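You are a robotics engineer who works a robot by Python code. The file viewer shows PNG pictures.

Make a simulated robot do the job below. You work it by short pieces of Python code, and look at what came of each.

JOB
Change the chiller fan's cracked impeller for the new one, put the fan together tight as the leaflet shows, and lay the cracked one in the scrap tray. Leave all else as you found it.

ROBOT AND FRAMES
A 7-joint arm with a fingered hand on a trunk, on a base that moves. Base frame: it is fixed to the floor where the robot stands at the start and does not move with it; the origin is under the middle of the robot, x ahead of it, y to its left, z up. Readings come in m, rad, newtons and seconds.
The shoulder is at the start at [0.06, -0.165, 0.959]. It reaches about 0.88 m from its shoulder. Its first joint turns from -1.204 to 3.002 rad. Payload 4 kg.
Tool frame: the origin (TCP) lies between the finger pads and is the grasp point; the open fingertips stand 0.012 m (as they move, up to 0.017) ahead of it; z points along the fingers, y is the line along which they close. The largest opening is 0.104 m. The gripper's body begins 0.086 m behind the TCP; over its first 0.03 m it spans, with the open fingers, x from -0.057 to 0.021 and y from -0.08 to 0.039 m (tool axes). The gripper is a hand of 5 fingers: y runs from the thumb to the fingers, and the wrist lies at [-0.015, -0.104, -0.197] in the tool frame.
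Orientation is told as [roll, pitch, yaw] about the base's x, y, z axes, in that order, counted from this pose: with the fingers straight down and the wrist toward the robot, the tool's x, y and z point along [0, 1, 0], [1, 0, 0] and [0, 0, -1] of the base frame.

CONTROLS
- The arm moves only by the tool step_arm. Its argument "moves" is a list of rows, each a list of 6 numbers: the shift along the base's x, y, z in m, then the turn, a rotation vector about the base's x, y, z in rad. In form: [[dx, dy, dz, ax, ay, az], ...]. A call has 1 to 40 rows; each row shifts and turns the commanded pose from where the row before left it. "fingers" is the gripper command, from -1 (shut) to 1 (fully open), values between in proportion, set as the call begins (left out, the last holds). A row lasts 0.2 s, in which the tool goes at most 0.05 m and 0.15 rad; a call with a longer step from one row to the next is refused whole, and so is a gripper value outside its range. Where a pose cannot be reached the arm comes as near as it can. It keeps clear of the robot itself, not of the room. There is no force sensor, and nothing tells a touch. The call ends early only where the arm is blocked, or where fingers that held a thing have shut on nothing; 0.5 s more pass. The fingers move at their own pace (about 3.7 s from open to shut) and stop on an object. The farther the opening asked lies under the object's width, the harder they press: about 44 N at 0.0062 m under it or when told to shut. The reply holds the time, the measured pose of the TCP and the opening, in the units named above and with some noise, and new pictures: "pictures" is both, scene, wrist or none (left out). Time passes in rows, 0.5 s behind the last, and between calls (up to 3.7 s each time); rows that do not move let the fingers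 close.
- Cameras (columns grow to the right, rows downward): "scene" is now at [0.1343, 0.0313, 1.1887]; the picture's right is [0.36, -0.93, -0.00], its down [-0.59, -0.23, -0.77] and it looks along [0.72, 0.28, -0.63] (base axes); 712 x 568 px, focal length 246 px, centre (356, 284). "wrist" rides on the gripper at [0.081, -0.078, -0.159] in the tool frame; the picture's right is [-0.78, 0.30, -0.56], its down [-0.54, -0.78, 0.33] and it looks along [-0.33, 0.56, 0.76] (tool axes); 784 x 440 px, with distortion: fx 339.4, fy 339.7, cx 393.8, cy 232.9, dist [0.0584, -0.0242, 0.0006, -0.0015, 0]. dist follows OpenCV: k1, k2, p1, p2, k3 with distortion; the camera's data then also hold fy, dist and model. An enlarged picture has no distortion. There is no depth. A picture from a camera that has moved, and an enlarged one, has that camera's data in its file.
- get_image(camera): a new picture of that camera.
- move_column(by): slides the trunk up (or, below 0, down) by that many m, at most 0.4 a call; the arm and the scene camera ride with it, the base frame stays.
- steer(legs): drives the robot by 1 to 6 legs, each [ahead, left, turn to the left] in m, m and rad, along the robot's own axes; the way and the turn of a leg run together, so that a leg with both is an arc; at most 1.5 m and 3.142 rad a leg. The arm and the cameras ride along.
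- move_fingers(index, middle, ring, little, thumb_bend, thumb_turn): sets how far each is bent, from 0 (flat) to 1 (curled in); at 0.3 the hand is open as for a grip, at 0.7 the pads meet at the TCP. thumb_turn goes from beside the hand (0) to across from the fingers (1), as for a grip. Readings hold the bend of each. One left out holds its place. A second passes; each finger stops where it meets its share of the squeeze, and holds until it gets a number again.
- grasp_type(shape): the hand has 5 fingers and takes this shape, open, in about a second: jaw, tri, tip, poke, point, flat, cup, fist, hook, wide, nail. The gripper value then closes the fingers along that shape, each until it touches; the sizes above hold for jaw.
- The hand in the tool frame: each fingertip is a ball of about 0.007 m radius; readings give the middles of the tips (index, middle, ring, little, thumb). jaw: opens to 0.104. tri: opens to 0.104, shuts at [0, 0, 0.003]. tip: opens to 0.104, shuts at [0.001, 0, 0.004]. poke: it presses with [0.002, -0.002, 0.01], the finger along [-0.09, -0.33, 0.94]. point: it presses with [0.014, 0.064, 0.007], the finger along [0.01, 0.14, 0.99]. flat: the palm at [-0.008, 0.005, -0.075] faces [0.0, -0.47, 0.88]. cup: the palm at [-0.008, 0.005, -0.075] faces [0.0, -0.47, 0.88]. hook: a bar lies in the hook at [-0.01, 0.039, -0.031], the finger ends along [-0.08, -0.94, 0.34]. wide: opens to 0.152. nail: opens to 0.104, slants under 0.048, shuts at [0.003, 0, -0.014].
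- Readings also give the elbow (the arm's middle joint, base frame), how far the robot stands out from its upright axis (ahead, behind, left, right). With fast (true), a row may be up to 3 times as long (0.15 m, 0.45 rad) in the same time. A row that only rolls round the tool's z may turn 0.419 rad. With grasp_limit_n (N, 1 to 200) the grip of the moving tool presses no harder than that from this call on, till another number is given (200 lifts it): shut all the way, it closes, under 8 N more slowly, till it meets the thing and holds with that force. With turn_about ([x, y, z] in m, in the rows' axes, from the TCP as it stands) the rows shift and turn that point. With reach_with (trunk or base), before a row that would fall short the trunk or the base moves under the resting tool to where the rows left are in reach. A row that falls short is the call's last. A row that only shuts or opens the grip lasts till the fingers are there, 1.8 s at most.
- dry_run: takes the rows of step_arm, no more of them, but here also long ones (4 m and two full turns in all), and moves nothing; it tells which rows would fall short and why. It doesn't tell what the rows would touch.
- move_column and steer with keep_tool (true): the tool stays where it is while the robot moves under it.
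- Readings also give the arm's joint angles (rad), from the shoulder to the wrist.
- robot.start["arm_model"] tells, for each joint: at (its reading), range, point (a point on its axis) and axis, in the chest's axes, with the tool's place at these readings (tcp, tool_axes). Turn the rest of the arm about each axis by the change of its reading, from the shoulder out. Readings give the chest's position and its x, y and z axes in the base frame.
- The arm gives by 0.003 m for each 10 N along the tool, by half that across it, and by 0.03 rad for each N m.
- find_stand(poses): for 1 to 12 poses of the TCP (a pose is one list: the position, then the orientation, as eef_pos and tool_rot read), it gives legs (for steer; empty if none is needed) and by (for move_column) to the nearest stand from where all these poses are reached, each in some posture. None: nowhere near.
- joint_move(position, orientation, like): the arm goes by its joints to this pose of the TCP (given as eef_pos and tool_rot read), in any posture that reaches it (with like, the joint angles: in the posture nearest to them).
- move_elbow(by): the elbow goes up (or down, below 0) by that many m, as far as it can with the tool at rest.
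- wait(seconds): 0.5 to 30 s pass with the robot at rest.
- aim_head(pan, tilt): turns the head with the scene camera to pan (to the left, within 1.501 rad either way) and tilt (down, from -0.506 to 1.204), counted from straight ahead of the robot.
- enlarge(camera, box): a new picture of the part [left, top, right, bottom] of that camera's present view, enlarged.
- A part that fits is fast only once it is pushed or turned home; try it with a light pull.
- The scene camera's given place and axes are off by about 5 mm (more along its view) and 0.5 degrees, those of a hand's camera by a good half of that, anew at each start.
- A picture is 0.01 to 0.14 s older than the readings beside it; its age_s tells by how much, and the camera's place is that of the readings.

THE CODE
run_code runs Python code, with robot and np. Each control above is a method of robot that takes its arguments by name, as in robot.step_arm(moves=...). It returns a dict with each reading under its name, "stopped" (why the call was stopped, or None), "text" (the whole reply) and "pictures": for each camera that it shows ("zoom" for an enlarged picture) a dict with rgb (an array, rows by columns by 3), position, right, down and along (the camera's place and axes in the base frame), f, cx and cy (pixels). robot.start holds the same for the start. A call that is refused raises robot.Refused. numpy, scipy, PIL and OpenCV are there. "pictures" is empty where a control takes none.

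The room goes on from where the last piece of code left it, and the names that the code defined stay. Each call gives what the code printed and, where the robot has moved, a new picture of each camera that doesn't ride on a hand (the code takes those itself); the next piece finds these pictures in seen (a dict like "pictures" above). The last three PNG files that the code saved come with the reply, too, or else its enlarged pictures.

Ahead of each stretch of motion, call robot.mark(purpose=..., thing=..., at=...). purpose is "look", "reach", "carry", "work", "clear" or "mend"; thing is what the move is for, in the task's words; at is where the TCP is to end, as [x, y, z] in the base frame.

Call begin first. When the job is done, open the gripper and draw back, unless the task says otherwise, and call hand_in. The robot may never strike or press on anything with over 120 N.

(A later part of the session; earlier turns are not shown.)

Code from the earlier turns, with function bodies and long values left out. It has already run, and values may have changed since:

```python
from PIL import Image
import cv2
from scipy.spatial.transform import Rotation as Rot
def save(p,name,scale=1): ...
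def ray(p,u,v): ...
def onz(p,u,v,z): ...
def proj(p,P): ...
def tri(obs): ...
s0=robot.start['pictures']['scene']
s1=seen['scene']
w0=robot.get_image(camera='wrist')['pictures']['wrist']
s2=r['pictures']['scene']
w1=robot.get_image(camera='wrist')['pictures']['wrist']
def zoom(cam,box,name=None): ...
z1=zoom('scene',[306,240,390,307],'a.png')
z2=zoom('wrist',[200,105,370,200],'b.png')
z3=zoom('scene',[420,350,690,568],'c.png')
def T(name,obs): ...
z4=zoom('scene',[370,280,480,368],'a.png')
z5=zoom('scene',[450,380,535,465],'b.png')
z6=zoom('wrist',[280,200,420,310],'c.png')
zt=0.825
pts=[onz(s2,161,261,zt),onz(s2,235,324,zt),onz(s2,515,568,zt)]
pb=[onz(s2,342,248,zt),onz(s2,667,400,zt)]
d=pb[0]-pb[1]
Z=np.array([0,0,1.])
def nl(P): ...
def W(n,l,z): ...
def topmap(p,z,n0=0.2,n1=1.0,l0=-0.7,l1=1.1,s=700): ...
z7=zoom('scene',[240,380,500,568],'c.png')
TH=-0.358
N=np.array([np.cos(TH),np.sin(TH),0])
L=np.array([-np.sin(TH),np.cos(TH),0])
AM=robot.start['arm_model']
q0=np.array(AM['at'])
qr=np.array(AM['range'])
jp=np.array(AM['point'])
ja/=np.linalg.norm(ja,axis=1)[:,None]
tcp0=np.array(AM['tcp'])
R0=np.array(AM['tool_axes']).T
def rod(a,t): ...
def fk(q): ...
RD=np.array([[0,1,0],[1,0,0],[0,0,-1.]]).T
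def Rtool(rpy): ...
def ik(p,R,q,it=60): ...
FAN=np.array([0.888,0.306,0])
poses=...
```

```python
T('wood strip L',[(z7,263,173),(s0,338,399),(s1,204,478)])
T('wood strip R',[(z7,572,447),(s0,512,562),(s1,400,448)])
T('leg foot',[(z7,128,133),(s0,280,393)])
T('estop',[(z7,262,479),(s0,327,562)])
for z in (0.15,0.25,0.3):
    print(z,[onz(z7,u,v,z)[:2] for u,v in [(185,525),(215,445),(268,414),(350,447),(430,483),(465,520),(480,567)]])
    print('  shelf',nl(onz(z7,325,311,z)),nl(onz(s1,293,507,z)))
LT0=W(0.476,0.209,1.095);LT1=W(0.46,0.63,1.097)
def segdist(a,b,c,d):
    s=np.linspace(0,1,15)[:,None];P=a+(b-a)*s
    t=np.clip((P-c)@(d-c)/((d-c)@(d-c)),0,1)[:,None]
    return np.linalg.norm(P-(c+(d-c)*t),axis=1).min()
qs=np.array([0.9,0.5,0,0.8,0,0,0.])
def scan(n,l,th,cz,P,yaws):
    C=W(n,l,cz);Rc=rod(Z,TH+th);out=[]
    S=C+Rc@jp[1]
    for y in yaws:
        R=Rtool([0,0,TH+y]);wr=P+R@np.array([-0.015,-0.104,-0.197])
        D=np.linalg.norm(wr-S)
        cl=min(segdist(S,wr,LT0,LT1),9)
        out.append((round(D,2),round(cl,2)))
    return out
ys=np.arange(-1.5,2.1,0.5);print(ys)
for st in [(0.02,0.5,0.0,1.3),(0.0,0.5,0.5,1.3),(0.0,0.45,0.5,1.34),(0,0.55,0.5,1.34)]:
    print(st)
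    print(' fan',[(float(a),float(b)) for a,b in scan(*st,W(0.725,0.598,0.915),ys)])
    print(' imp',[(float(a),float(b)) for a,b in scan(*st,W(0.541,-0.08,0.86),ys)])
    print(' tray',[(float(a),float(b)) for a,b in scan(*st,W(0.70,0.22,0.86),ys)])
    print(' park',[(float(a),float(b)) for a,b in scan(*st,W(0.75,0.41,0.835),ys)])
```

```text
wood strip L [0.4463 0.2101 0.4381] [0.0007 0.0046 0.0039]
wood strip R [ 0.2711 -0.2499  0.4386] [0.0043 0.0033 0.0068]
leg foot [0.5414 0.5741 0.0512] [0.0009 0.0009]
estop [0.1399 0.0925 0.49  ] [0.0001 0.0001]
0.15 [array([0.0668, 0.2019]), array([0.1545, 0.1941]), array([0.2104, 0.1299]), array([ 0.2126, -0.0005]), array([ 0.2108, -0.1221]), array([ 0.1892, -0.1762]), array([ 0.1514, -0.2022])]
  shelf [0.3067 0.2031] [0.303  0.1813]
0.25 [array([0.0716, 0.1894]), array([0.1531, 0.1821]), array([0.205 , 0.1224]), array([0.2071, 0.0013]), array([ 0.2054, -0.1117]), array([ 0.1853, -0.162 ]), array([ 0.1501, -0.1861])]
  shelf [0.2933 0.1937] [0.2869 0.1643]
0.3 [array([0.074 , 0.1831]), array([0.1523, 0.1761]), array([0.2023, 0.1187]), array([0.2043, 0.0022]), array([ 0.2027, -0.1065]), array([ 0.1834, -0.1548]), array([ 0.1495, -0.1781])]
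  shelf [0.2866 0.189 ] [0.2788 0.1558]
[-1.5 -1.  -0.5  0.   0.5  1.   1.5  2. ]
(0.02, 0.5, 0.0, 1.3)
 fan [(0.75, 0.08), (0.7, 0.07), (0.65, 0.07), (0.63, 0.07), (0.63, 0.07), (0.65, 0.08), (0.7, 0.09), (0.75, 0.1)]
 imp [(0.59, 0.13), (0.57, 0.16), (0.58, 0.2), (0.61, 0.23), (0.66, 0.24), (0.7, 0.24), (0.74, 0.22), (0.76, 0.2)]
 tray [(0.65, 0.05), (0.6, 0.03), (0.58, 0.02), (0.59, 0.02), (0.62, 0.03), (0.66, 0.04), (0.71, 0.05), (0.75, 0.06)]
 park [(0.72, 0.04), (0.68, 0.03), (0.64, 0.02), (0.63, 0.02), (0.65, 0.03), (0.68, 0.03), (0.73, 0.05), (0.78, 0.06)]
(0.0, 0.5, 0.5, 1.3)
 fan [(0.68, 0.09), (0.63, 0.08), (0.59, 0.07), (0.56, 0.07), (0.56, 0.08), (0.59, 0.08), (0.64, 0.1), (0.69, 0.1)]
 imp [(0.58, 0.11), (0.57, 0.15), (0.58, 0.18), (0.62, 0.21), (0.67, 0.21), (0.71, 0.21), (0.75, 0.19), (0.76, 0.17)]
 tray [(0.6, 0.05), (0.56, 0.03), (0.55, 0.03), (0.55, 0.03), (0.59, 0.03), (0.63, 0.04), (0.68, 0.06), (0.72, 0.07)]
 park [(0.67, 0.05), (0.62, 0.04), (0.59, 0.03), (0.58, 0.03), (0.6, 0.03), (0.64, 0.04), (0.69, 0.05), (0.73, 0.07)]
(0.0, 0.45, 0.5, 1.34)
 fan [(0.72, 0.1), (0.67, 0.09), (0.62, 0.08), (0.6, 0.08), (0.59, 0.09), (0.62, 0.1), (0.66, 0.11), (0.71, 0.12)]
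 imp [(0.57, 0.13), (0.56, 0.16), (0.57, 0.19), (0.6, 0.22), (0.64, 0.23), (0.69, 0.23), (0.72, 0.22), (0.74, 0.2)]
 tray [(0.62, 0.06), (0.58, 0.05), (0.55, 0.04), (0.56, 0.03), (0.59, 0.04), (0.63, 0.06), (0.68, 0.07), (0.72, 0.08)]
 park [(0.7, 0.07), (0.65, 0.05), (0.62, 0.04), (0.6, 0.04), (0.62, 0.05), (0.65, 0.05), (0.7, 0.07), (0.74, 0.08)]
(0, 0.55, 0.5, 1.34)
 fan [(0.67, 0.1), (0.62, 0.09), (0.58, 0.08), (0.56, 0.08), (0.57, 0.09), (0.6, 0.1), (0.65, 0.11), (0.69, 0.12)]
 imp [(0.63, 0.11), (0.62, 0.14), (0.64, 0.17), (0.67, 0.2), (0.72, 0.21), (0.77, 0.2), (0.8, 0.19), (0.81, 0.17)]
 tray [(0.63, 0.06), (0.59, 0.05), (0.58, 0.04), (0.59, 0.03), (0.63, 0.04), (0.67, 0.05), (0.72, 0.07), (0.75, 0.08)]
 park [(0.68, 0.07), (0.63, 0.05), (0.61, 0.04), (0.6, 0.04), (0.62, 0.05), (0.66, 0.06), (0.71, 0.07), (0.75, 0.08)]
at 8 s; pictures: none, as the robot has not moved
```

```python
import time
from scipy.optimize import least_squares
def clear_of(q,C,Rc):
    p,R,P,A=fk(q)
    S,E,Wr=[C+Rc@P[i] for i in (1,3,5)];pal=C+Rc@(p+R@np.array([-0.015,-0.02,-0.09]))
    return min(segdist(S,E,LT0,LT1),segdist(E,Wr,LT0,LT1),segdist(Wr,pal,LT0,LT1)),E
def selfmotion(p,R,q,step=0.06,n=70):
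    out=[q]
    for sg in (1,-1):
        qq=q.copy();prev=None
        for k in range(n):
            pp,RR,P,A=fk(qq);J=np.vstack([np.cross(A,pp-P).T,A.T])
            v=np.linalg.svd(J)[2][-1]
            if prev is None: v=v*sg*np.sign(v[2])
            elif v@prev<0:v=-v
            prev=v;q2=qq+step*v
            if (q2<qr[:,0]).any() or (q2>qr[:,1]).any():break
            qq,ok=ik(p,R,q2,5)
            if not ok:break
            out.append(qq)
    return out
seeds=[np.array(s) for s in ([1.4,0.6,-2.0,1.0,2.0,0,0],[1.4,0.6,-2.0,1.0,0.5,0.3,2.0],[0.5,1.2,-1.5,1.0,1.0,0.3,0],[1.4,0.6,-2.0,1.0,-0.5,-0.3,2.5],[0,1.2,-1,1.0,0,-0.3,0])]
def best(C,Rc,P,yaw,marg=0.15):
    p=Rc.T@(P-C);R=Rc.T@Rtool([0,0,yaw]);b=None
    for s in seeds[:3]:
        q,ok=ik(p,R,s)
        if not ok:continue
        for qq in selfmotion(p,R,q,0.15,25):
            if min((qq-qr[:,0]).min(),(qr[:,1]-qq).min())<marg:continue
            c,E=clear_of(qq,C,Rc)
            if b is None or c>b[0]:b=(c,qq,E)
    return b
t0=time.time()
for st in [(0.0,0.47,0.6,1.34),(0.0,0.44,0.8,1.34),(0.0,0.44,0.8,1.28)]:
    n,l,th,cz=st;C=W(n,l,cz);Rc=rod(Z,TH+th);print(st)
    for name,P,yy in [('fan',W(0.725,0.598,0.915),(-0.7,0.3,1.3)),('imp',W(0.541,-0.08,0.86),(-0.7,)),('tray',W(0.70,0.22,0.86),(0.3,)),('park',W(0.76,0.41,0.835),(0.1,)),('guard',W(0.43,-0.25,0.885),(-1.0,))]:
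        for y in yy:
            b=best(C,Rc,P,TH+y)
            print('  ',name,y,None if b is None else (round(b[0],3),np.round(b[1],2),np.round(np.r_[nl(b[2]),b[2][2]],2)))
    print(time.time()-t0)
```

```text
(0.0, 0.47, 0.6, 1.34)
   fan -0.7 (np.float64(0.139), array([ 1.48,  0.38, -2.34,  0.87,  1.36, -1.11,  2.05]), array([0.47, 0.45, 1.3 ]))
   fan 0.3 (np.float64(0.144), array([ 1.56,  0.65, -2.38,  1.18,  0.99, -0.49,  1.47]), array([0.48, 0.36, 1.32]))
   fan 1.3 (np.float64(0.163), array([ 1.46,  0.63, -2.4 ,  0.77, -0.07,  0.59,  1.76]), array([0.48, 0.37, 1.29]))
   imp -0.7 (np.float64(0.212), array([-0.35,  1.62, -1.14,  1.16,  2.71,  0.19,  0.17]), array([0.34, 0.09, 1.34]))
   tray 0.3 (np.float64(0.087), array([ 1.38,  1.31, -2.4 ,  1.15,  0.45,  0.06,  1.57]), array([0.4 , 0.15, 1.31]))
   park 0.1 (np.float64(0.106), array([ 1.34,  0.85, -2.38,  0.98,  0.89, -0.27,  1.57]), array([0.47, 0.29, 1.27]))
   guard -1.0 (np.float64(0.3), array([-0.97,  1.41, -0.81,  0.69,  1.06,  0.25,  2.16]), array([0.29, 0.06, 1.29]))
0.41458940505981445
(0.0, 0.44, 0.8, 1.34)
   fan -0.7 (np.float64(0.148), array([ 1.51,  0.6 , -2.37,  0.98,  1.35, -1.11,  2.13]), array([0.49, 0.45, 1.31]))
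   fan 0.3 (np.float64(0.148), array([ 1.56,  0.89, -2.34,  1.27,  0.89, -0.55,  1.54]), array([0.5 , 0.35, 1.32]))
   fan 1.3 (np.float64(0.177), array([ 1.5 ,  0.87, -2.41,  0.91, -0.08,  0.5 ,  1.77]), array([0.5 , 0.36, 1.31]))
   imp -0.7 (np.float64(0.197), array([ 0.62,  1.63, -2.38,  1.22,  2.41,  0.33,  0.73]), array([0.39, 0.12, 1.34]))
   tray 0.3 (np.float64(0.094), array([ 1.24,  1.52, -2.31,  1.23,  1.43,  0.07,  0.61]), array([0.42, 0.15, 1.32]))
   park 0.1 (np.float64(0.118), array([ 1.32,  1.06, -2.38,  1.08,  0.7 , -0.3 ,  1.8 ]), array([0.48, 0.29, 1.28]))
   guard -1.0 (np.float64(0.26), array([-0.97,  1.32, -1.24,  0.75,  1.71,  0.43,  1.92]), array([0.34, 0.08, 1.28]))
0.8490064144134521
(0.0, 0.44, 0.8, 1.28)
   fan -0.7 (np.float64(0.145), array([ 1.66,  0.66, -2.37,  1.12,  1.34, -1.2 ,  2.11]), array([0.49, 0.43, 1.29]))
   fan 0.3 (np.float64(0.142), array([ 1.71,  0.97, -2.34,  1.39,  0.98, -0.64,  1.41]), array([0.5 , 0.33, 1.29]))
   fan 1.3 (np.float64(0.164), array([ 1.66,  0.96, -2.39,  1.05, -0.38,  0.52,  2.02]), array([0.5 , 0.33, 1.28]))
   imp -0.7 (np.float64(0.234), array([ 1.85,  2.41, -2.2 ,  1.37,  0.86, -0.62,  0.95]), array([0.17, 0.04, 1.2 ]))
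   tray 0.3 (np.float64(0.091), array([ 0.14,  1.7 , -1.13,  1.38,  2.65, -0.01, -0.62]), array([0.41, 0.13, 1.31]))
   park 0.1 (np.float64(0.106), array([ 1.53,  1.19, -2.39,  1.26,  0.83, -0.42,  1.55]), array([0.48, 0.25, 1.26]))
   guard -1.0 (np.float64(0.354), array([ 1.65,  2.39, -2.3 ,  0.94,  1.55, -0.41,  0.58]), array([0.17, 0.03, 1.25]))
1.2871086597442627
at 8 s; pictures: none, as the robot has not moved
```

```python
tgt=W(0.0,0.47,0)
d=tgt[:2]-np.array([0.0041,-0.0008])
print(d)
robot.mark(purpose='reach',thing='chiller fan guard',at=[0.42,0.70,1.56])
r=robot.steer(legs=[[float(d[0]),float(d[1]),0.0],[0,0,0.26]])
print(r['text'])
s3=r['pictures']['scene']
r=robot.aim_head(pan=-0.68,tilt=0.88)
s4=r['pictures']['scene'];last=r
print(proj(s4,[[0.888,0.306,0.9]]))
w2=robot.get_image(camera='wrist')['pictures']['wrist'];save(w2,'w.png')
```

```text
[0.1606 0.441 ]
t: 12.2
eef_pos: [0.4142, 0.7015, 1.5598]
tool_rot: [0.001, 0.002, 0.265]
gripper_width: 0.1038
shape: jaw
bend: [0.3, 0.3, 0.3, 0.3, 0.3, 0.97]
fingertips: [[0.0059, 0.0588, 0.0033], [-0.0106, 0.0595, 0.0044], [-0.0276, 0.0594, 0.0003], [-0.0427, 0.0568, -0.019], [0.0003, -0.0584, 0.0022]]
joint angles: [2.515, -0.112, -1.161, 1.243, 1.752, -2.011, 1.457]
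elbow: [0.4298, 0.3969, 1.6158]
trunk travel left (down, up): [-0.833, 0.077]
robot x, y, heading: [0.1616, 0.4358, 0.26]
stands out: [0.391, 0.24, 0.24, 0.24]
chest position: [0.1615, 0.4357, 1.3396]
chest axes: [[0.9653, 0.2613, -0.0017], [-0.2613, 0.9653, 0.0004], [0.0017, 0.0, 1.0]]
head pan, tilt: [0.3, 0.75]
[[315.7857 271.0662]]
at 14 s; pictures: scene, w.png
```

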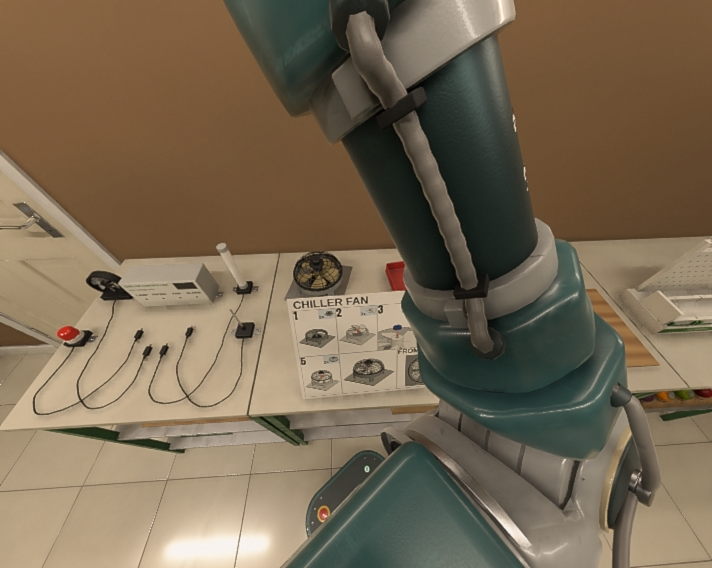

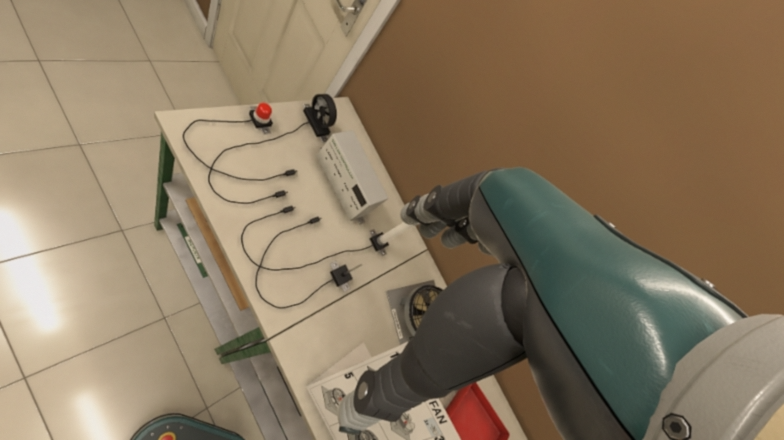

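```python
z8=zoom('scene',[275,243,365,315],'a.png')
z9=zoom('wrist',[290,265,520,440],'b.png')
save(s3,'c.png')
```

```text
at 14 s; pictures: a.png, b.png, c.png
```

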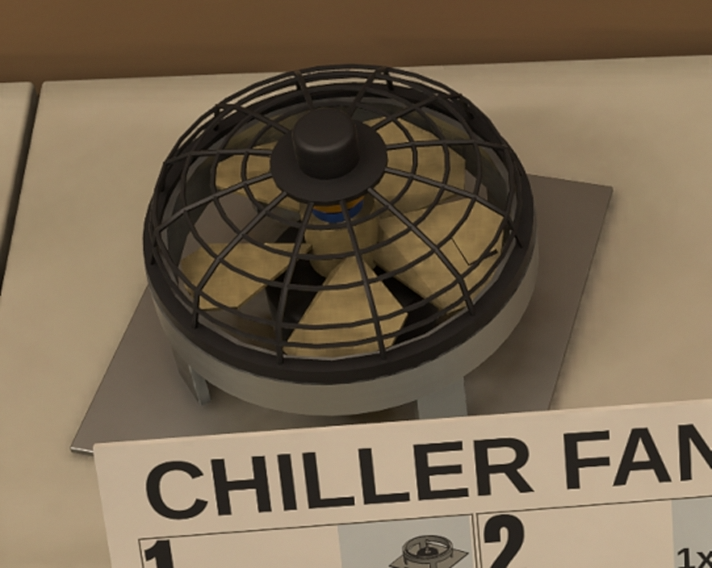

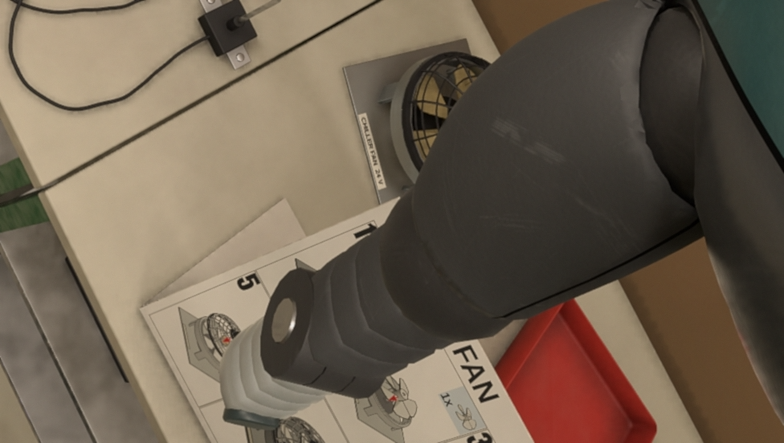

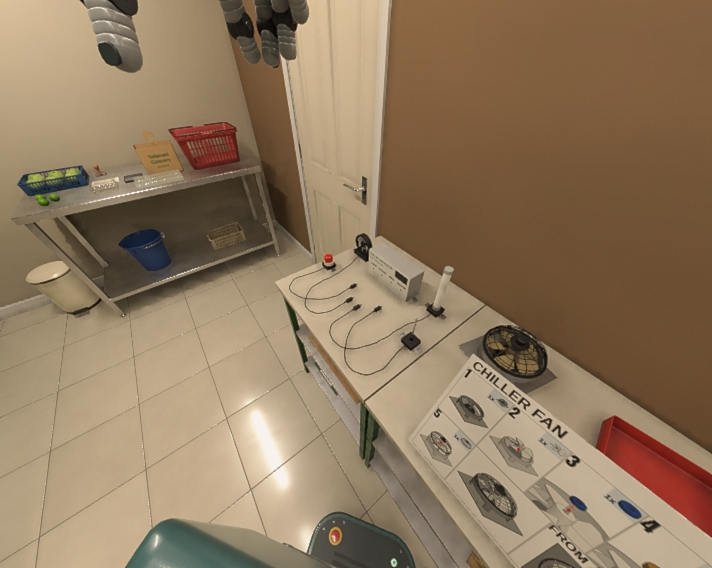

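```python
import os,json
print(sorted(os.listdir('.')))
im=Image.open('010_zoom.png');print(im.info)
```

```text
['.link', '.mark', '.new', '.shown', 'a.png', 'b.png', 'c.png', 'now.json', 'pics', 'printed.txt', 'w.png', 'w0.png', 'w1.png']
Traceback (most recent call last):
  File "code15", line 3, in <module>
    im=Image.open('010_zoom.png');print(im.info)
FileNotFoundError: [Errno 2] No such file or directory: '010_zoom.png'
at 14 s; pictures: none, as the robot has not moved
```

```python
print(sorted(os.listdir('pics')))
im=Image.open('pics/010_zoom.png');print(im.info)
```

```text
['000_scene.json', '000_scene.png', '000_wrist.json', '000_wrist.png', '001_scene.json', '001_scene.png', '002_zoom.json', '002_zoom.png', '003_zoom.json', '003_zoom.png', '004_zoom.json', '004_zoom.png', '005_zoom.json', '005_zoom.png', '006_zoom.json', '006_zoom.png', '007_scene.json', '007_scene.png', '008_scene.json', '008_scene.png', '009_wrist.json', '009_wrist.png', '010_zoom.json', '010_zoom.png', '011_zoom.json', '011_zoom.png', '012_zoom.json', '012_zoom.png', '013_zoom.json', '013_zoom.png', '015_scene.json', '015_scene.png', '016_wrist.json', '016_wrist.png', '017_scene.json', '017_scene.png', '018_zoom.json', '018_zoom.png', '019_zoom.json', '019_zoom.png', '020_zoom.json', '020_zoom.png', '021_zoom.json', '021_zoom.png', '022_zoom.json', '022_zoom.png', '023_zoom.json', '023_zoom.png', '024_zoom.json', '024_zoom.png', '027_scene.json', '027_scene.png', '028_scene.json', '028_scene.png', '029_scene.json', '029_scene.png', '030_wrist.json', '030_wrist.png', '031_scene.json', '031_scene.png', '032_zoom.json', '032_zoom.png', '033_zoom.json', '033_zoom.png']
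{}
at 14 s; pictures: none, as the robot has not moved
```

```python
print(open('pics/010_zoom.json').read())
```

```text
{"position": [0.2376, 0.2715, 1.3391], "right": [0.2996, -0.7756, 0.5556], "down": [-0.7766, -0.5366, -0.3303], "along": [0.5543, -0.3325, -0.7631], "f": 1551.9, "cx": 543.3, "cy": 1042.5, "age_s": 0.035}
at 14 s; pictures: none, as the robot has not moved
```

```python
def load(n):
    p=json.load(open('pics/%s.json'%n));p={k:(np.array(v) if isinstance(v,list) else v) for k,v in p.items()}
    p['rgb']=np.array(Image.open('pics/%s.png'%n).convert('RGB'));return p
y2=load('002_zoom');y4=load('004_zoom');y5=load('005_zoom');y10=load('010_zoom');y11=load('011_zoom');y13=load('013_zoom')
for p in (s0,s1,s2,s3,s4,z1,z3,z4,z5,z7,z8,y2,y4,y5,y11,y13):p['cam']='s'
for p in (w0,w1,w2,z2,z6,z9,y10):p['cam']='w'
OBS={
 'knob':[(z1,340,147),(z2,441,137),(y10,411,91),(z8,323,129)],
 'plateBR':[(z1,630,362),(z2,583,347),(z8,612,186),(z4,67,18)],
 'plateFL':[(z2,146,124),(z8,70,448),(z9,343,66)],
 'tableBL':[(z1,304,70),(z8,42,82)],
 'leafTL':[(z2,30,113),(z8,94,444),(y2,161,18),(s3,473,354)],
 'leafTR':[(z4,196,261),(z6,402,357),(y2,612,104),(y4,707,36),(s1,148,181)],
 'leafBR':[(z7,336,143),(y2,429,553),(y13,250,527),(w0,331,335),(w1,263,353)],
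 'leafBL':[(y5,57,351),(z9,140,308),(w0,121,121),(s4,304,399),(w1,129,221)],
 'hub':[(z3,204.5,162),(z5,386,215.5),(s0,618,357),(y11,275,143)],
 'boardFL':[(z3,24,274),(z7,514,261),(s0,499,423),(y11,108,540),(w1,321,404)],
 'boardBL':[(z3,131,51),(s0,546,308),(y11,80,101),(w1,386,320)],
 'peg':[(z5,152,498),(y11,251,395),(s0,563,422)],
 'trayBL':[(z4,222,85),(z6,406,46),(y13,247,87),(s3,614,416)],
 'trayBR':[(z4,561,213),(z6,588,227),(y13,456,61),(z9,656,424)],
}
CAL={'s':np.zeros(6),'w':np.zeros(6)}
def corr(p,c=None):
    if c is None:c=CAL[p['cam']]
    R=np.stack([p['right'],p['down'],p['along']],1);U,_,Vt=np.linalg.svd(R);R=U@Vt
    R2=R@Rot.from_rotvec(c[:3]).as_matrix()
    q=dict(p);q['position']=np.array(p['position'])+R@c[3:];q['right'],q['down'],q['along']=R2.T
    return q
def BA(OBS):
    names=list(OBS);X0=np.array([tri(OBS[n])[0] for n in names])
    def res(x):
        c={'s':x[:6],'w':x[6:12]};X=x[12:].reshape(-1,3);o=[]
        for n,P in zip(names,X):
            for p,u,v in OBS[n]:
                sg=np.hypot(1.0,p['f']*0.0012)
                o+=list((proj(corr(p,c[p['cam']]),P)[0]-[u,v])/sg)
        return np.r_[o,x[:3]/0.007,x[3:6]/[0.004,0.004,0.008],x[6:9]/0.004,x[9:12]/[0.0025,0.0025,0.004]]
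    s=least_squares(res,np.r_[np.zeros(12),X0.ravel()],loss='soft_l1')
    sd=np.sqrt(np.diag(np.linalg.inv(s.jac.T@s.jac)))
    print('rms',np.sqrt(np.mean(s.fun**2)));print(s.x[:12]);print(sd[:12])
    for i,n in enumerate(names):print(n,s.x[12+3*i:15+3*i],sd[12+3*i:15+3*i],nl(s.x[12+3*i:15+3*i]))
    return s.x,dict(zip(names,s.x[12:].reshape(-1,3)))
x,PT=BA(OBS);CAL={'s':x[:6],'w':x[6:12]}
```

```text
rms 0.726836326297031
[-0.0086 -0.0042 -0.0002 -0.0039  0.0042 -0.0017 -0.0015 -0.0026  0.0054
 -0.0009  0.0003 -0.0033]
[0.0018 0.002  0.0017 0.0012 0.0029 0.0023 0.002  0.0025 0.002  0.0023
 0.0019 0.0028]
knob [0.8827 0.31   0.9488] [0.0038 0.0019 0.0052] [0.7182 0.5996]
plateBR [0.9088 0.1633 0.8231] [0.0028 0.002  0.0049] [0.794  0.4714]
plateFL [0.8627 0.4555 0.8188] [0.0034 0.0019 0.0052] [0.6484 0.729 ]
tableBL [1.106  0.4128 0.8206] [0.0051 0.0027 0.006 ] [0.8912 0.7742]
leafTL [0.6481 0.4361 1.087 ] [0.0012 0.0015 0.0036] [0.4542 0.6356]
leafTR [0.5143 0.0379 1.0866] [0.0013 0.0012 0.0035] [0.4684 0.2158]
leafBR [0.3743 0.0875 0.8231] [0.0018 0.0012 0.0043] [0.3199 0.2131]
leafBL [0.5065 0.4842 0.8249] [0.0013 0.0018 0.0037] [0.3048 0.631 ]
hub [ 0.4687 -0.2551  0.8632] [0.0021 0.0019 0.0041] [ 0.5283 -0.0747]
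boardFL [ 0.3238 -0.095   0.8314] [0.002  0.0013 0.005 ] [0.3365 0.0245]
boardBL [ 0.593  -0.1952  0.831 ] [0.0033 0.002  0.0043] [0.6238 0.025 ]
peg [ 0.3491 -0.1725  0.8424] [0.0024 0.002  0.0053] [ 0.3874 -0.0392]
trayBL [0.8331 0.0523 0.8655] [0.0025 0.0019 0.0039] [0.762  0.3409]
trayBR [ 0.7947 -0.1491  0.8596] [0.0033 0.002  0.0046] [0.7965 0.1388]
at 14 s; pictures: none, as the robot has not moved
```

```python
def circ(c,r,n=72,R=None):
    a=np.linspace(0,2*np.pi,n,endpoint=False);d=np.stack([np.cos(a),np.sin(a),0*a],1)*r
    if R is not None:d=d@R.T
    return np.array(c)+d
def overlay(p,sets,name,cal=True,scale=1):
    q=corr(p) if cal else p
    im=cv2.resize(p['rgb'],None,fx=scale,fy=scale,interpolation=cv2.INTER_CUBIC)
    cols=[(255,0,0),(0,255,0),(0,200,255),(255,255,0),(255,0,255)]
    for i,S in enumerate(sets):
        for u,v in proj(q,S):
            cv2.circle(im,(int(round(u*scale)),int(round(v*scale))),1,cols[i%5],-1)
    save(im,name)
F=np.array([0.8827,0.310,0])
sets=[circ(F+Z*0.946,0.0125),circ(F+Z*0.929,0.0125),circ(F+Z*0.929,0.025),circ(F+Z*0.886,0.088),circ(F+Z*0.852,0.088)]
overlay(z8,sets,'a.png',scale=1.5);overlay(y10,sets,'b.png',scale=1.5)
H=PT['hub']
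overlay(y11,[circ(H,0.015),circ(H,0.0035,24),circ(H-Z*0.033,0.015),circ(H-Z*0.02,0.072)],'c.png',scale=1.5)
```

```text
at 14 s; pictures: a.png, b.png, c.png
```

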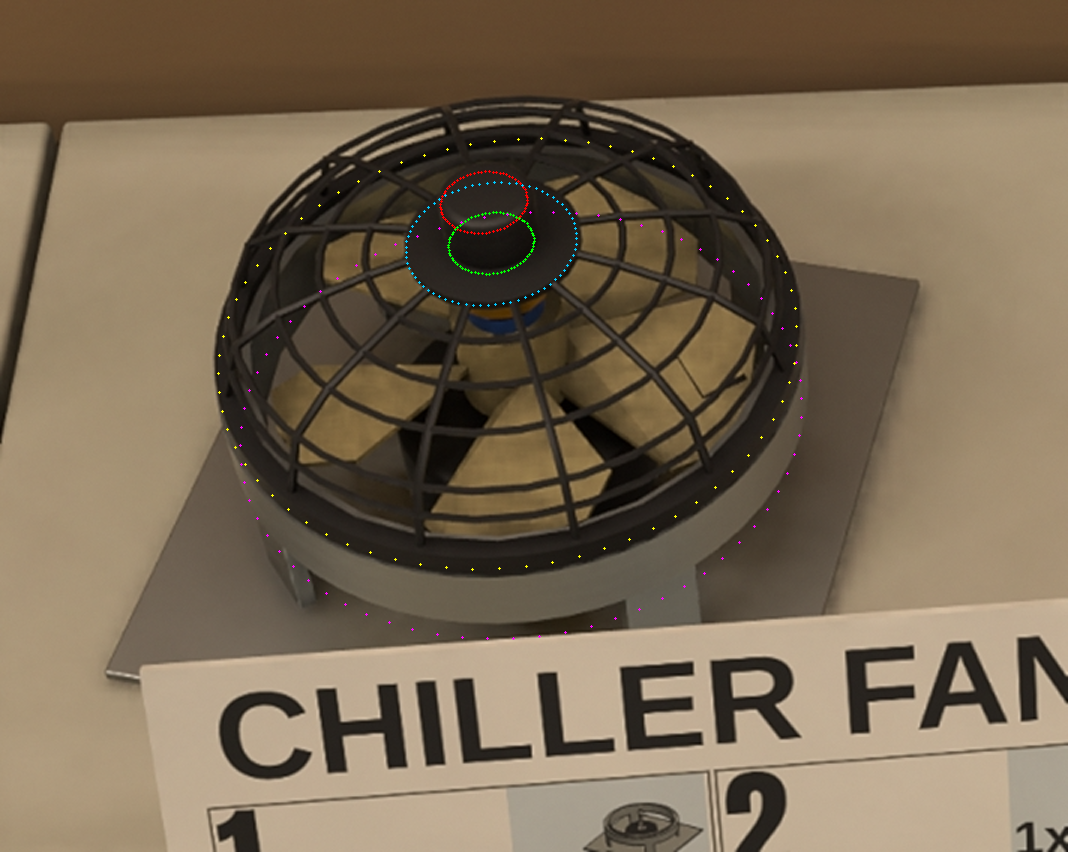

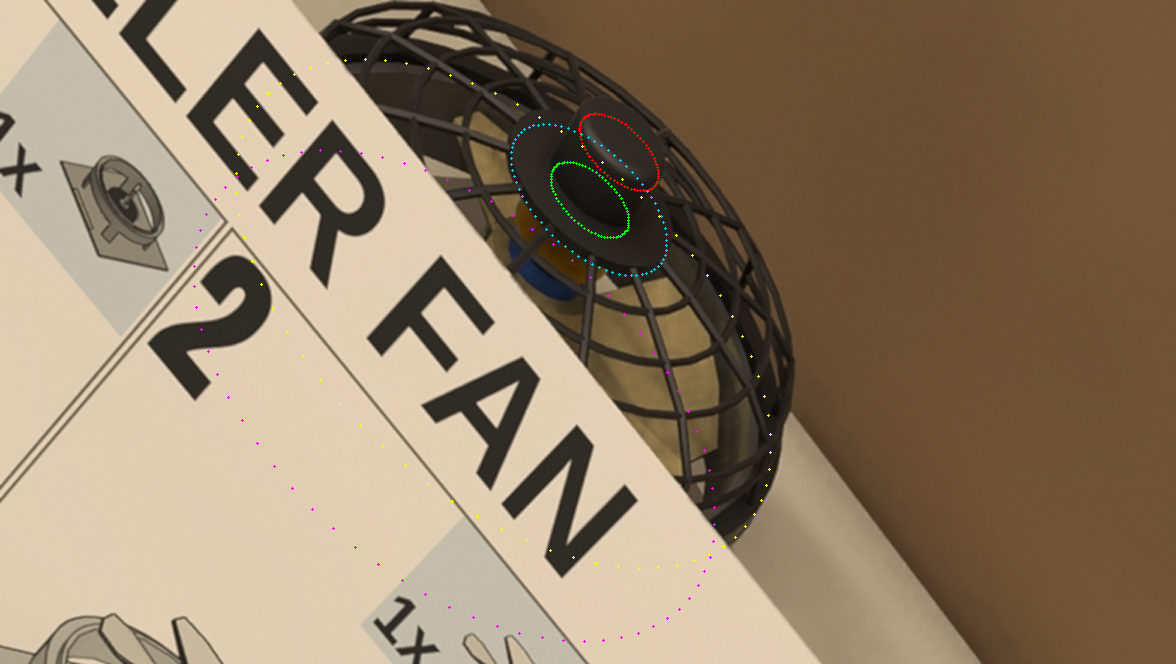

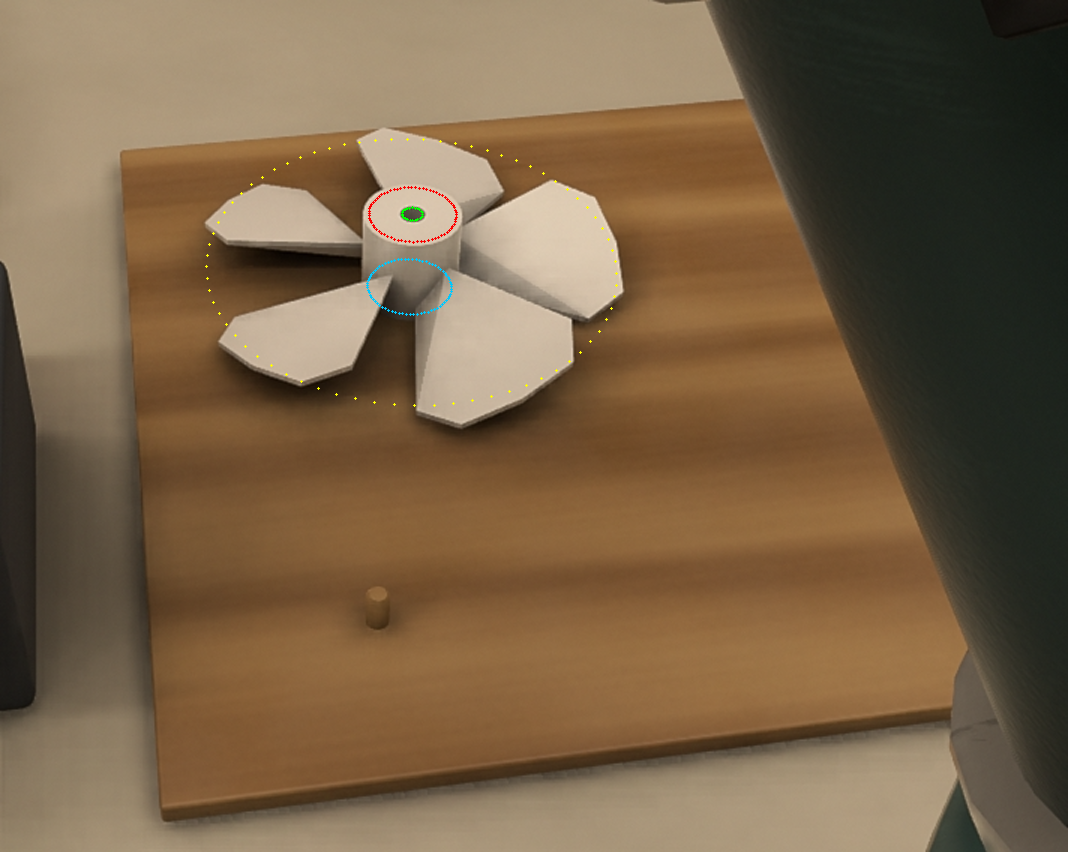

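```python
def chest(r):
    Rc=np.array(r['chest axes']).T;U,_,Vt=np.linalg.svd(Rc);return np.array(r['chest position']),U@Vt
C,Rc=chest(last)
def nlz(P):return np.round(np.r_[nl(np.array(P)),P[2]],3)
for z in (0.915,1.0):
  for m in (0.15,0.3,0.45):
    b=best(C,Rc,F+Z*z,-0.05,m);print(z,m,b[0],b[1],nlz(b[2]))
b=best(C,Rc,F+Z*1.01,-0.05,0.3)
qa=np.array(last['joint angles']);qb=b[1]
for s in np.linspace(0,1,11):
    q=qa+(qb-qa)*s;p,R,P,A=fk(q);print(nlz(C+Rc@p),round(clear_of(q,C,Rc)[0],3),(Rc@R)[:,2])
```

```text
0.915 0.15 0.14010635455039366 [ 1.5614  0.6867 -2.3609  1.2167  0.9573 -0.5106  1.4888] [0.482 0.357 1.323]
0.915 0.3 0.1374950472807773 [ 1.5109  0.7215 -2.2503  1.2167  0.9361 -0.5553  1.4256] [0.481 0.346 1.311]
0.915 0.45 0.13325457859976295 [ 1.4402  0.7579 -2.1071  1.2167  0.9053 -0.609   1.3513] [0.478 0.334 1.296]
1.0 0.15 0.18732179080570438 [ 1.772   0.7613 -2.3834  1.3728  1.097  -0.6156  1.3502] [0.479 0.33  1.376]
1.0 0.3 0.18540037828514716 [ 1.692   0.8125 -2.2289  1.3728  1.0535 -0.6866  1.2869] [0.479 0.316 1.357]
1.0 0.45 0.1817649797559553 [ 1.5895  0.8565 -2.0483  1.3728  1.0033 -0.7607  1.2195] [0.477 0.304 1.335]
[0.14  0.801 1.562] 0.408 [ 0.0009 -0.0001 -1.    ]
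[0.213 0.833 1.551] 0.408 [-0.0031  0.0961 -0.9954]
[0.292 0.856 1.531] 0.408 [ 0.0102  0.1675 -0.9858]
[0.374 0.868 1.498] 0.402 [ 0.0344  0.2122 -0.9766]
[0.455 0.868 1.453] 0.391 [ 0.0622  0.2304 -0.9711]
[0.531 0.854 1.396] 0.375 [ 0.0867  0.2245 -0.9706]
[0.598 0.827 1.33 ] 0.356 [ 0.1017  0.1987 -0.9748]
[0.653 0.787 1.255] 0.322 [ 0.1028  0.158  -0.9821]
[0.693 0.735 1.174] 0.276 [ 0.087   0.1078 -0.9904]
[0.715 0.672 1.092] 0.235 [ 0.0528  0.0535 -0.9972]
[0.718 0.6   1.01 ] 0.192 [-0.  0. -1.]
at 14 s; pictures: none, as the robot has not moved
```

```python
def show(r):
    global last
    last=r
    C,Rc=chest(r);q=np.array(r['joint angles'])
    print('t',r['t'],'stop',r['stopped'],'pos',r['eef_pos'],'rot',r['tool_rot'],'w',r['gripper_width'])
    print('   q',r['joint angles'],'elbow',nlz(r['elbow']),'clr %.3f'%clear_of(q,C,Rc)[0],'chest',r['chest position'])
    print('   bend',r['bend'],'tips',r['fingertips'])
    return r
def pic(cam,name=None):
    p=robot.get_image(camera=cam)['pictures'][cam];p['cam']=cam[0]
    if name:save(p,name)
    return p
def zoom(cam,box,name=None):
    p=robot.enlarge(camera=cam,box=[float(b) for b in box])['pictures']['zoom'];p['cam']=cam[0]
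    if name: save(p,name)
    return p
robot.mark(purpose='reach',thing='fan guard knob',at=[0.8827,0.310,0.945])
r=show(robot.joint_move(position=list(map(float,F+Z*1.01)),orientation=[0,0,-0.05],like=list(map(float,qb))))
r=show(robot.grasp_type(shape='tri'))
w3=pic('wrist','w.png')
```

```text
t 16.4 stop None pos [0.8837, 0.3104, 1.0094] rot [-0.001, 0.004, -0.051] w 0.1039
   q [1.676, 0.846, -2.147, 1.405, 1.033, -0.75, 1.253] elbow [0.475 0.305 1.35 ] clr 0.190 chest [0.1643, 0.4322, 1.3373]
   bend [0.3, 0.3, 0.3, 0.3, 0.3, 0.97] tips [[0.0059, 0.0588, 0.0033], [-0.0106, 0.0595, 0.0044], [-0.0276, 0.0594, 0.0003], [-0.0427, 0.0568, -0.019], [0.0003, -0.0584, 0.0022]]
t 17.3 stop None pos [0.8853, 0.3087, 1.0098] rot [-0.001, 0.004, -0.051] w 0.1021
   q [1.676, 0.845, -2.147, 1.401, 1.037, -0.749, 1.251] elbow [0.475 0.305 1.35 ] clr 0.191 chest [0.1644, 0.432, 1.3373]
   bend [0.31, 0.3, 0.92, 0.92, 0.3, 0.97] tips [[0.0094, 0.0578, 0.0026], [-0.0092, 0.059, 0.0038], [-0.0248, -0.0069, -0.0498], [-0.0364, -0.0091, -0.0558], [0.0003, -0.0584, 0.0022]]
at 17 s; pictures: scene, w.png
```

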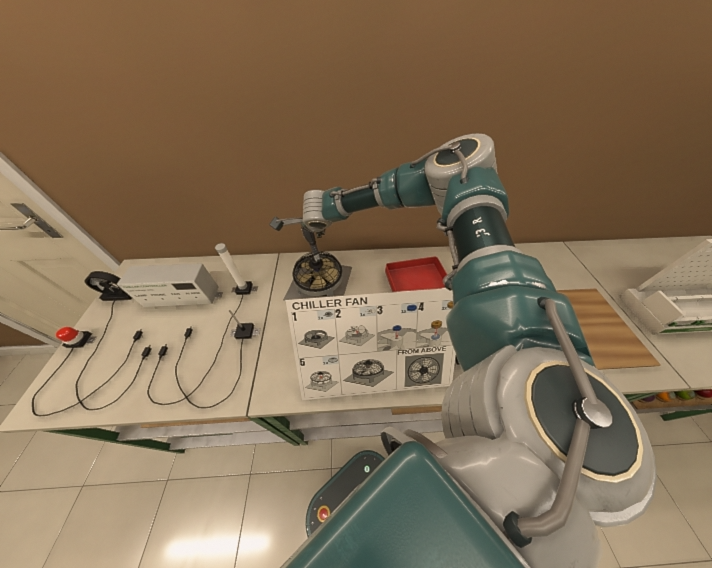

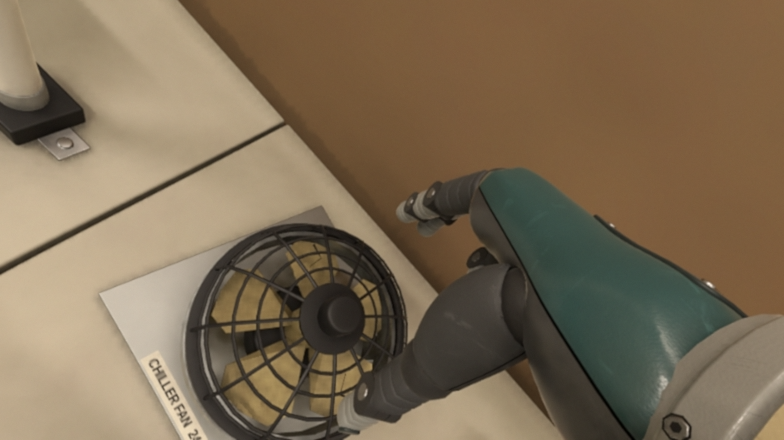

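```python
z10=zoom('wrist',[90,190,430,440],'a.png')
z11=zoom('wrist',[250,265,410,375],'b.png')
z12=zoom('scene',[270,205,370,305],'c.png')
print(proj(corr(z11),F+Z*0.949))
```

```text
[[445.7506 193.275 ]]
at 17 s; pictures: a.png, b.png, c.png
```

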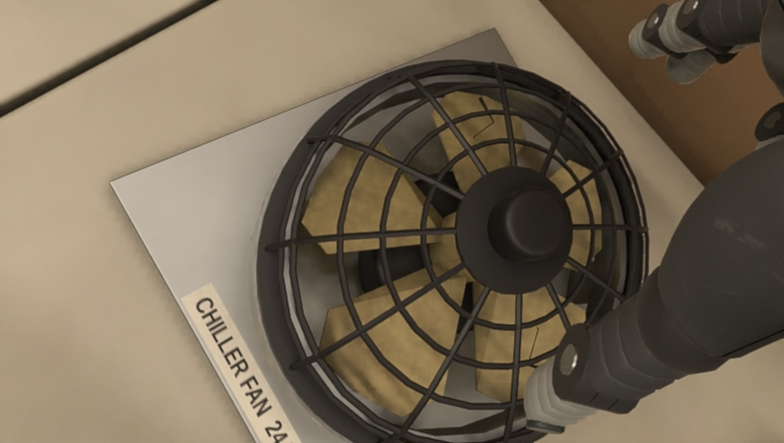

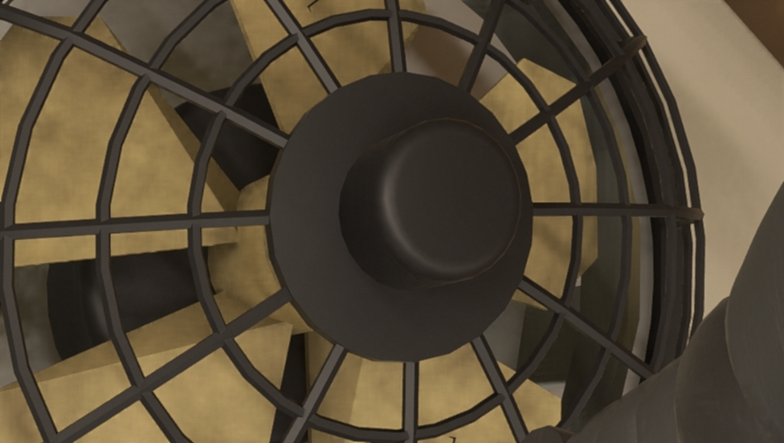

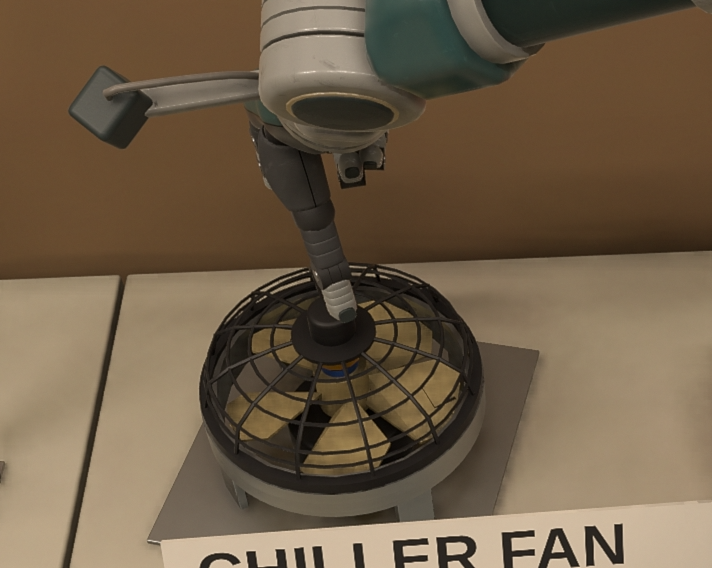

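```python
OBS['knob']+=[(z11,451,196)]
OBS['disc']=[(z11,402,216),(z8,329,162),(z12,333.5,332),(z1,341,178),(z2,433,155),(y10,394,126)]
OBS['plateFL']+=[(z10,110,183),(z12,147,540)]
OBS['plateBL']=[(z10,496,28),(z9,466,39)]
OBS['plateBR']+=[(z12,539,350)]
OBS['tableBL']+=[(w3,286,125),(z12,126,275)]
OBS['leafTL']+=[(z12,161,540)]
x,PT=BA(OBS);CAL={'s':x[:6],'w':x[6:12]}
for i in range(4):
    r=robot.get_image(camera='wrist');print(r['t'],r['eef_pos'],r['tool_rot'],r['pictures']['wrist']['position'],r['joint angles'])
```

```text
rms 0.7423142168196132
[-0.0083 -0.0041 -0.0002 -0.0039  0.0041 -0.0018 -0.0019 -0.0028  0.0062
 -0.0008  0.0001 -0.0027]
[0.0017 0.0014 0.0015 0.0012 0.0026 0.002  0.0012 0.001  0.0016 0.0021
 0.0013 0.0024]
knob [0.8828 0.3092 0.9495] [0.0014 0.0014 0.0033] [0.7184 0.599 ]
plateBR [0.9084 0.1631 0.8242] [0.0024 0.0015 0.004 ] [0.7937 0.4711]
plateFL [0.8582 0.4547 0.825 ] [0.0013 0.0013 0.0037] [0.6445 0.7266]
tableBL [1.1055 0.4128 0.8215] [0.0041 0.0016 0.005 ] [0.8907 0.774 ]
leafTL [0.6483 0.4361 1.0872] [0.0011 0.0012 0.003 ] [0.4544 0.6356]
leafTR [0.5144 0.0379 1.0867] [0.0012 0.0011 0.003 ] [0.4685 0.2158]
leafBR [0.3746 0.0876 0.8229] [0.0017 0.0012 0.004 ] [0.3202 0.2133]
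leafBL [0.5068 0.4841 0.8251] [0.0012 0.0016 0.0032] [0.305 0.631]
hub [ 0.4689 -0.2552  0.8633] [0.002  0.0018 0.0036] [ 0.5286 -0.0747]
boardFL [ 0.324  -0.0951  0.8312] [0.002  0.0013 0.0048] [0.3368 0.0245]
boardBL [ 0.5931 -0.1953  0.8312] [0.0032 0.0018 0.004 ] [0.624  0.0249]
peg [ 0.3493 -0.1726  0.8423] [0.0023 0.0019 0.005 ] [ 0.3877 -0.0393]
trayBL [0.8331 0.0522 0.8658] [0.0024 0.0015 0.0034] [0.762  0.3408]
trayBR [ 0.7946 -0.1491  0.8599] [0.003  0.0017 0.0039] [0.7964 0.1388]
disc [0.882  0.3093 0.9305] [0.0014 0.0014 0.0034] [0.7177 0.5987]
plateBL [1.0367 0.3308 0.8137] [0.0062 0.0025 0.0095] [0.8551 0.6731]
Traceback (most recent call last):
  File "code23", line 10, in <module>
    r=robot.get_image(camera='wrist');print(r['t'],r['eef_pos'],r['tool_rot'],r['pictures']['wrist']['position'],r['joint angles'])
                                            ~^^^^^
KeyError: 't'
at 17 s; pictures: none, as the robot has not moved
```

```python
F=np.array([0.8824,0.3093,0])
def fw(w):return float(np.clip(w/0.104*2-1,-1,1))
def pose(r=None):
    r=r or last
    return np.array(r['eef_pos']),Rtool(r['tool_rot'])
def seg(p0,R0_,p1,R1,v=0.03,w=0.12,n=None):
    rv=Rot.from_matrix(R1@R0_.T).as_rotvec();d=p1-p0
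    if n is None:n=max(1,int(np.ceil(max(np.linalg.norm(d)/v,np.linalg.norm(rv)/w))))
    return [list(map(float,np.r_[d/n,rv/n]))]*n
def rows_to(wps,start=None):
    p,R=start or pose();rows=[]
    for wp in wps:
        P=np.array(wp[0],float);R1=Rtool([0,0,wp[1]]) if np.isscalar(wp[1]) else wp[1]
        rows+=seg(p,R,P,R1,*wp[2:]);p,R=P,R1
    return rows
def go(wps,**kw):
    r=show(robot.step_arm(moves=rows_to(wps),**kw))
    print('   err mm',np.round((np.array(r['eef_pos'])-wps[-1][0])*1000,1))
    return r
def at(P,yaw,off):
    "TCP place so that tool point off lies at P"
    return np.array(P)-Rtool([0,0,yaw])@np.array(off,float)
r=go([(at(F+Z*0.972,-0.05,[-0.001,0,0]),-0.05,0.006)],fingers=fw(0.046))
w4=pic('wrist','w.png')
```

```text
t 19.8 stop None pos [0.8797, 0.3122, 0.972] rot [0.001, 0.004, -0.051] w 0.0448
   q [1.592, 0.824, -2.135, 1.372, 0.962, -0.712, 1.319] elbow [0.48  0.315 1.335] clr 0.165 chest [0.1644, 0.4321, 1.3373]
   bend [0.52, 0.53, 0.95, 0.96, 0.54, 1.0] tips [[0.0087, 0.03, 0.0041], [-0.0083, 0.03, 0.0043], [-0.0248, -0.007, -0.0555], [-0.0355, -0.008, -0.0616], [0.0005, -0.0309, 0.0028]]
   err mm [-2.7  1.9  0. ]
at 20 s; pictures: scene, w.png
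```

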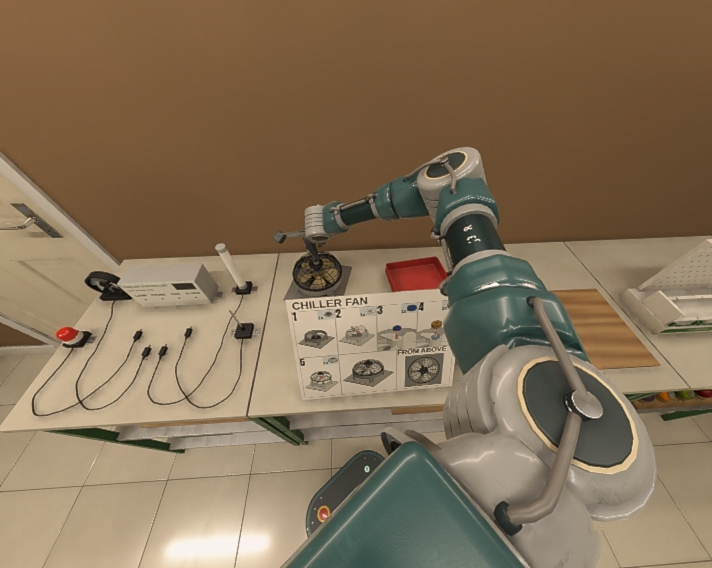

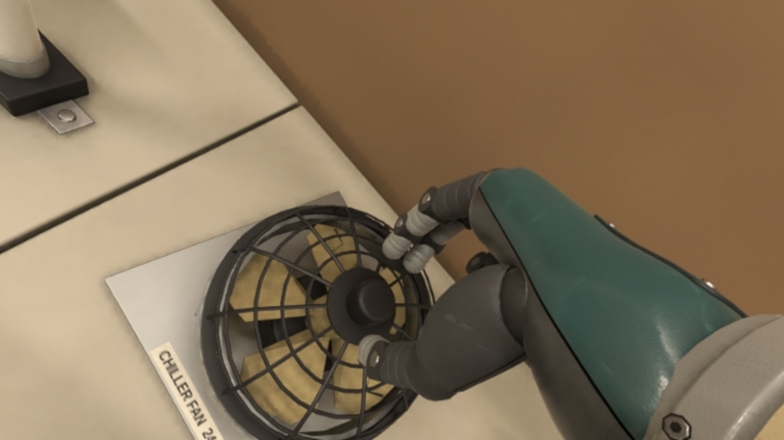

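```python
CMD=[np.array([0.8827,0.310,1.01])+(at(F+Z*0.972,-0.05,[-0.001,0,0])-np.array([0.8853,0.3087,1.0098])), Rtool([0,0,-0.05])@Rtool([-0.001,0.004,-0.051]).T@Rtool([0,0,-0.05])]
def rpy(R):return Rot.from_matrix(R@RD.T).as_euler('xyz')
print(CMD[0],rpy(CMD[1]))
def apply(rows):
    for row in rows:
        CMD[0]=CMD[0]+np.array(row[:3]);CMD[1]=Rot.from_rotvec(row[3:]).as_matrix()@CMD[1]
def run(rows,**kw):
    r=show(robot.step_arm(moves=rows,**kw));apply(rows)
    print('   cmd',CMD[0],rpy(CMD[1]),'err mm',np.round((np.array(r['eef_pos'])-CMD[0])*1000,1))
    if r['stopped']:print(r['text'])
    return r
def go(wps,**kw):return run(rows_to(wps,tuple(CMD)),**kw)
def tips(r=None):
    r=r or last;p,R=pose(r);return p+np.array(r['fingertips'])@R.T
def ball(p,c,rad=0.007):
    d=c-corr(p)['position'];d/=np.linalg.norm(d);a=np.cross(d,Z);a/=np.linalg.norm(a)
    return circ(c,rad,30,np.stack([a,np.cross(d,a),d],1))
z13=zoom('wrist',[280,220,450,390])
overlay(z13,[circ(F+Z*0.9305,0.025),circ(F+Z*0.9305,0.0135)]+[ball(z13,tips()[i]) for i in (0,1,4)],'a.png',scale=2)
z14=zoom('scene',[285,235,350,287])
overlay(z14,[circ(F+Z*0.9305,0.025),circ(F+Z*0.9305,0.0135)]+[ball(z14,tips()[i]) for i in (0,1,4)],'b.png',scale=1.5)
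```

```text
[0.8798 0.3116 0.9722] [ 0.001 -0.004 -0.049]
at 20 s; pictures: a.png, b.png
```

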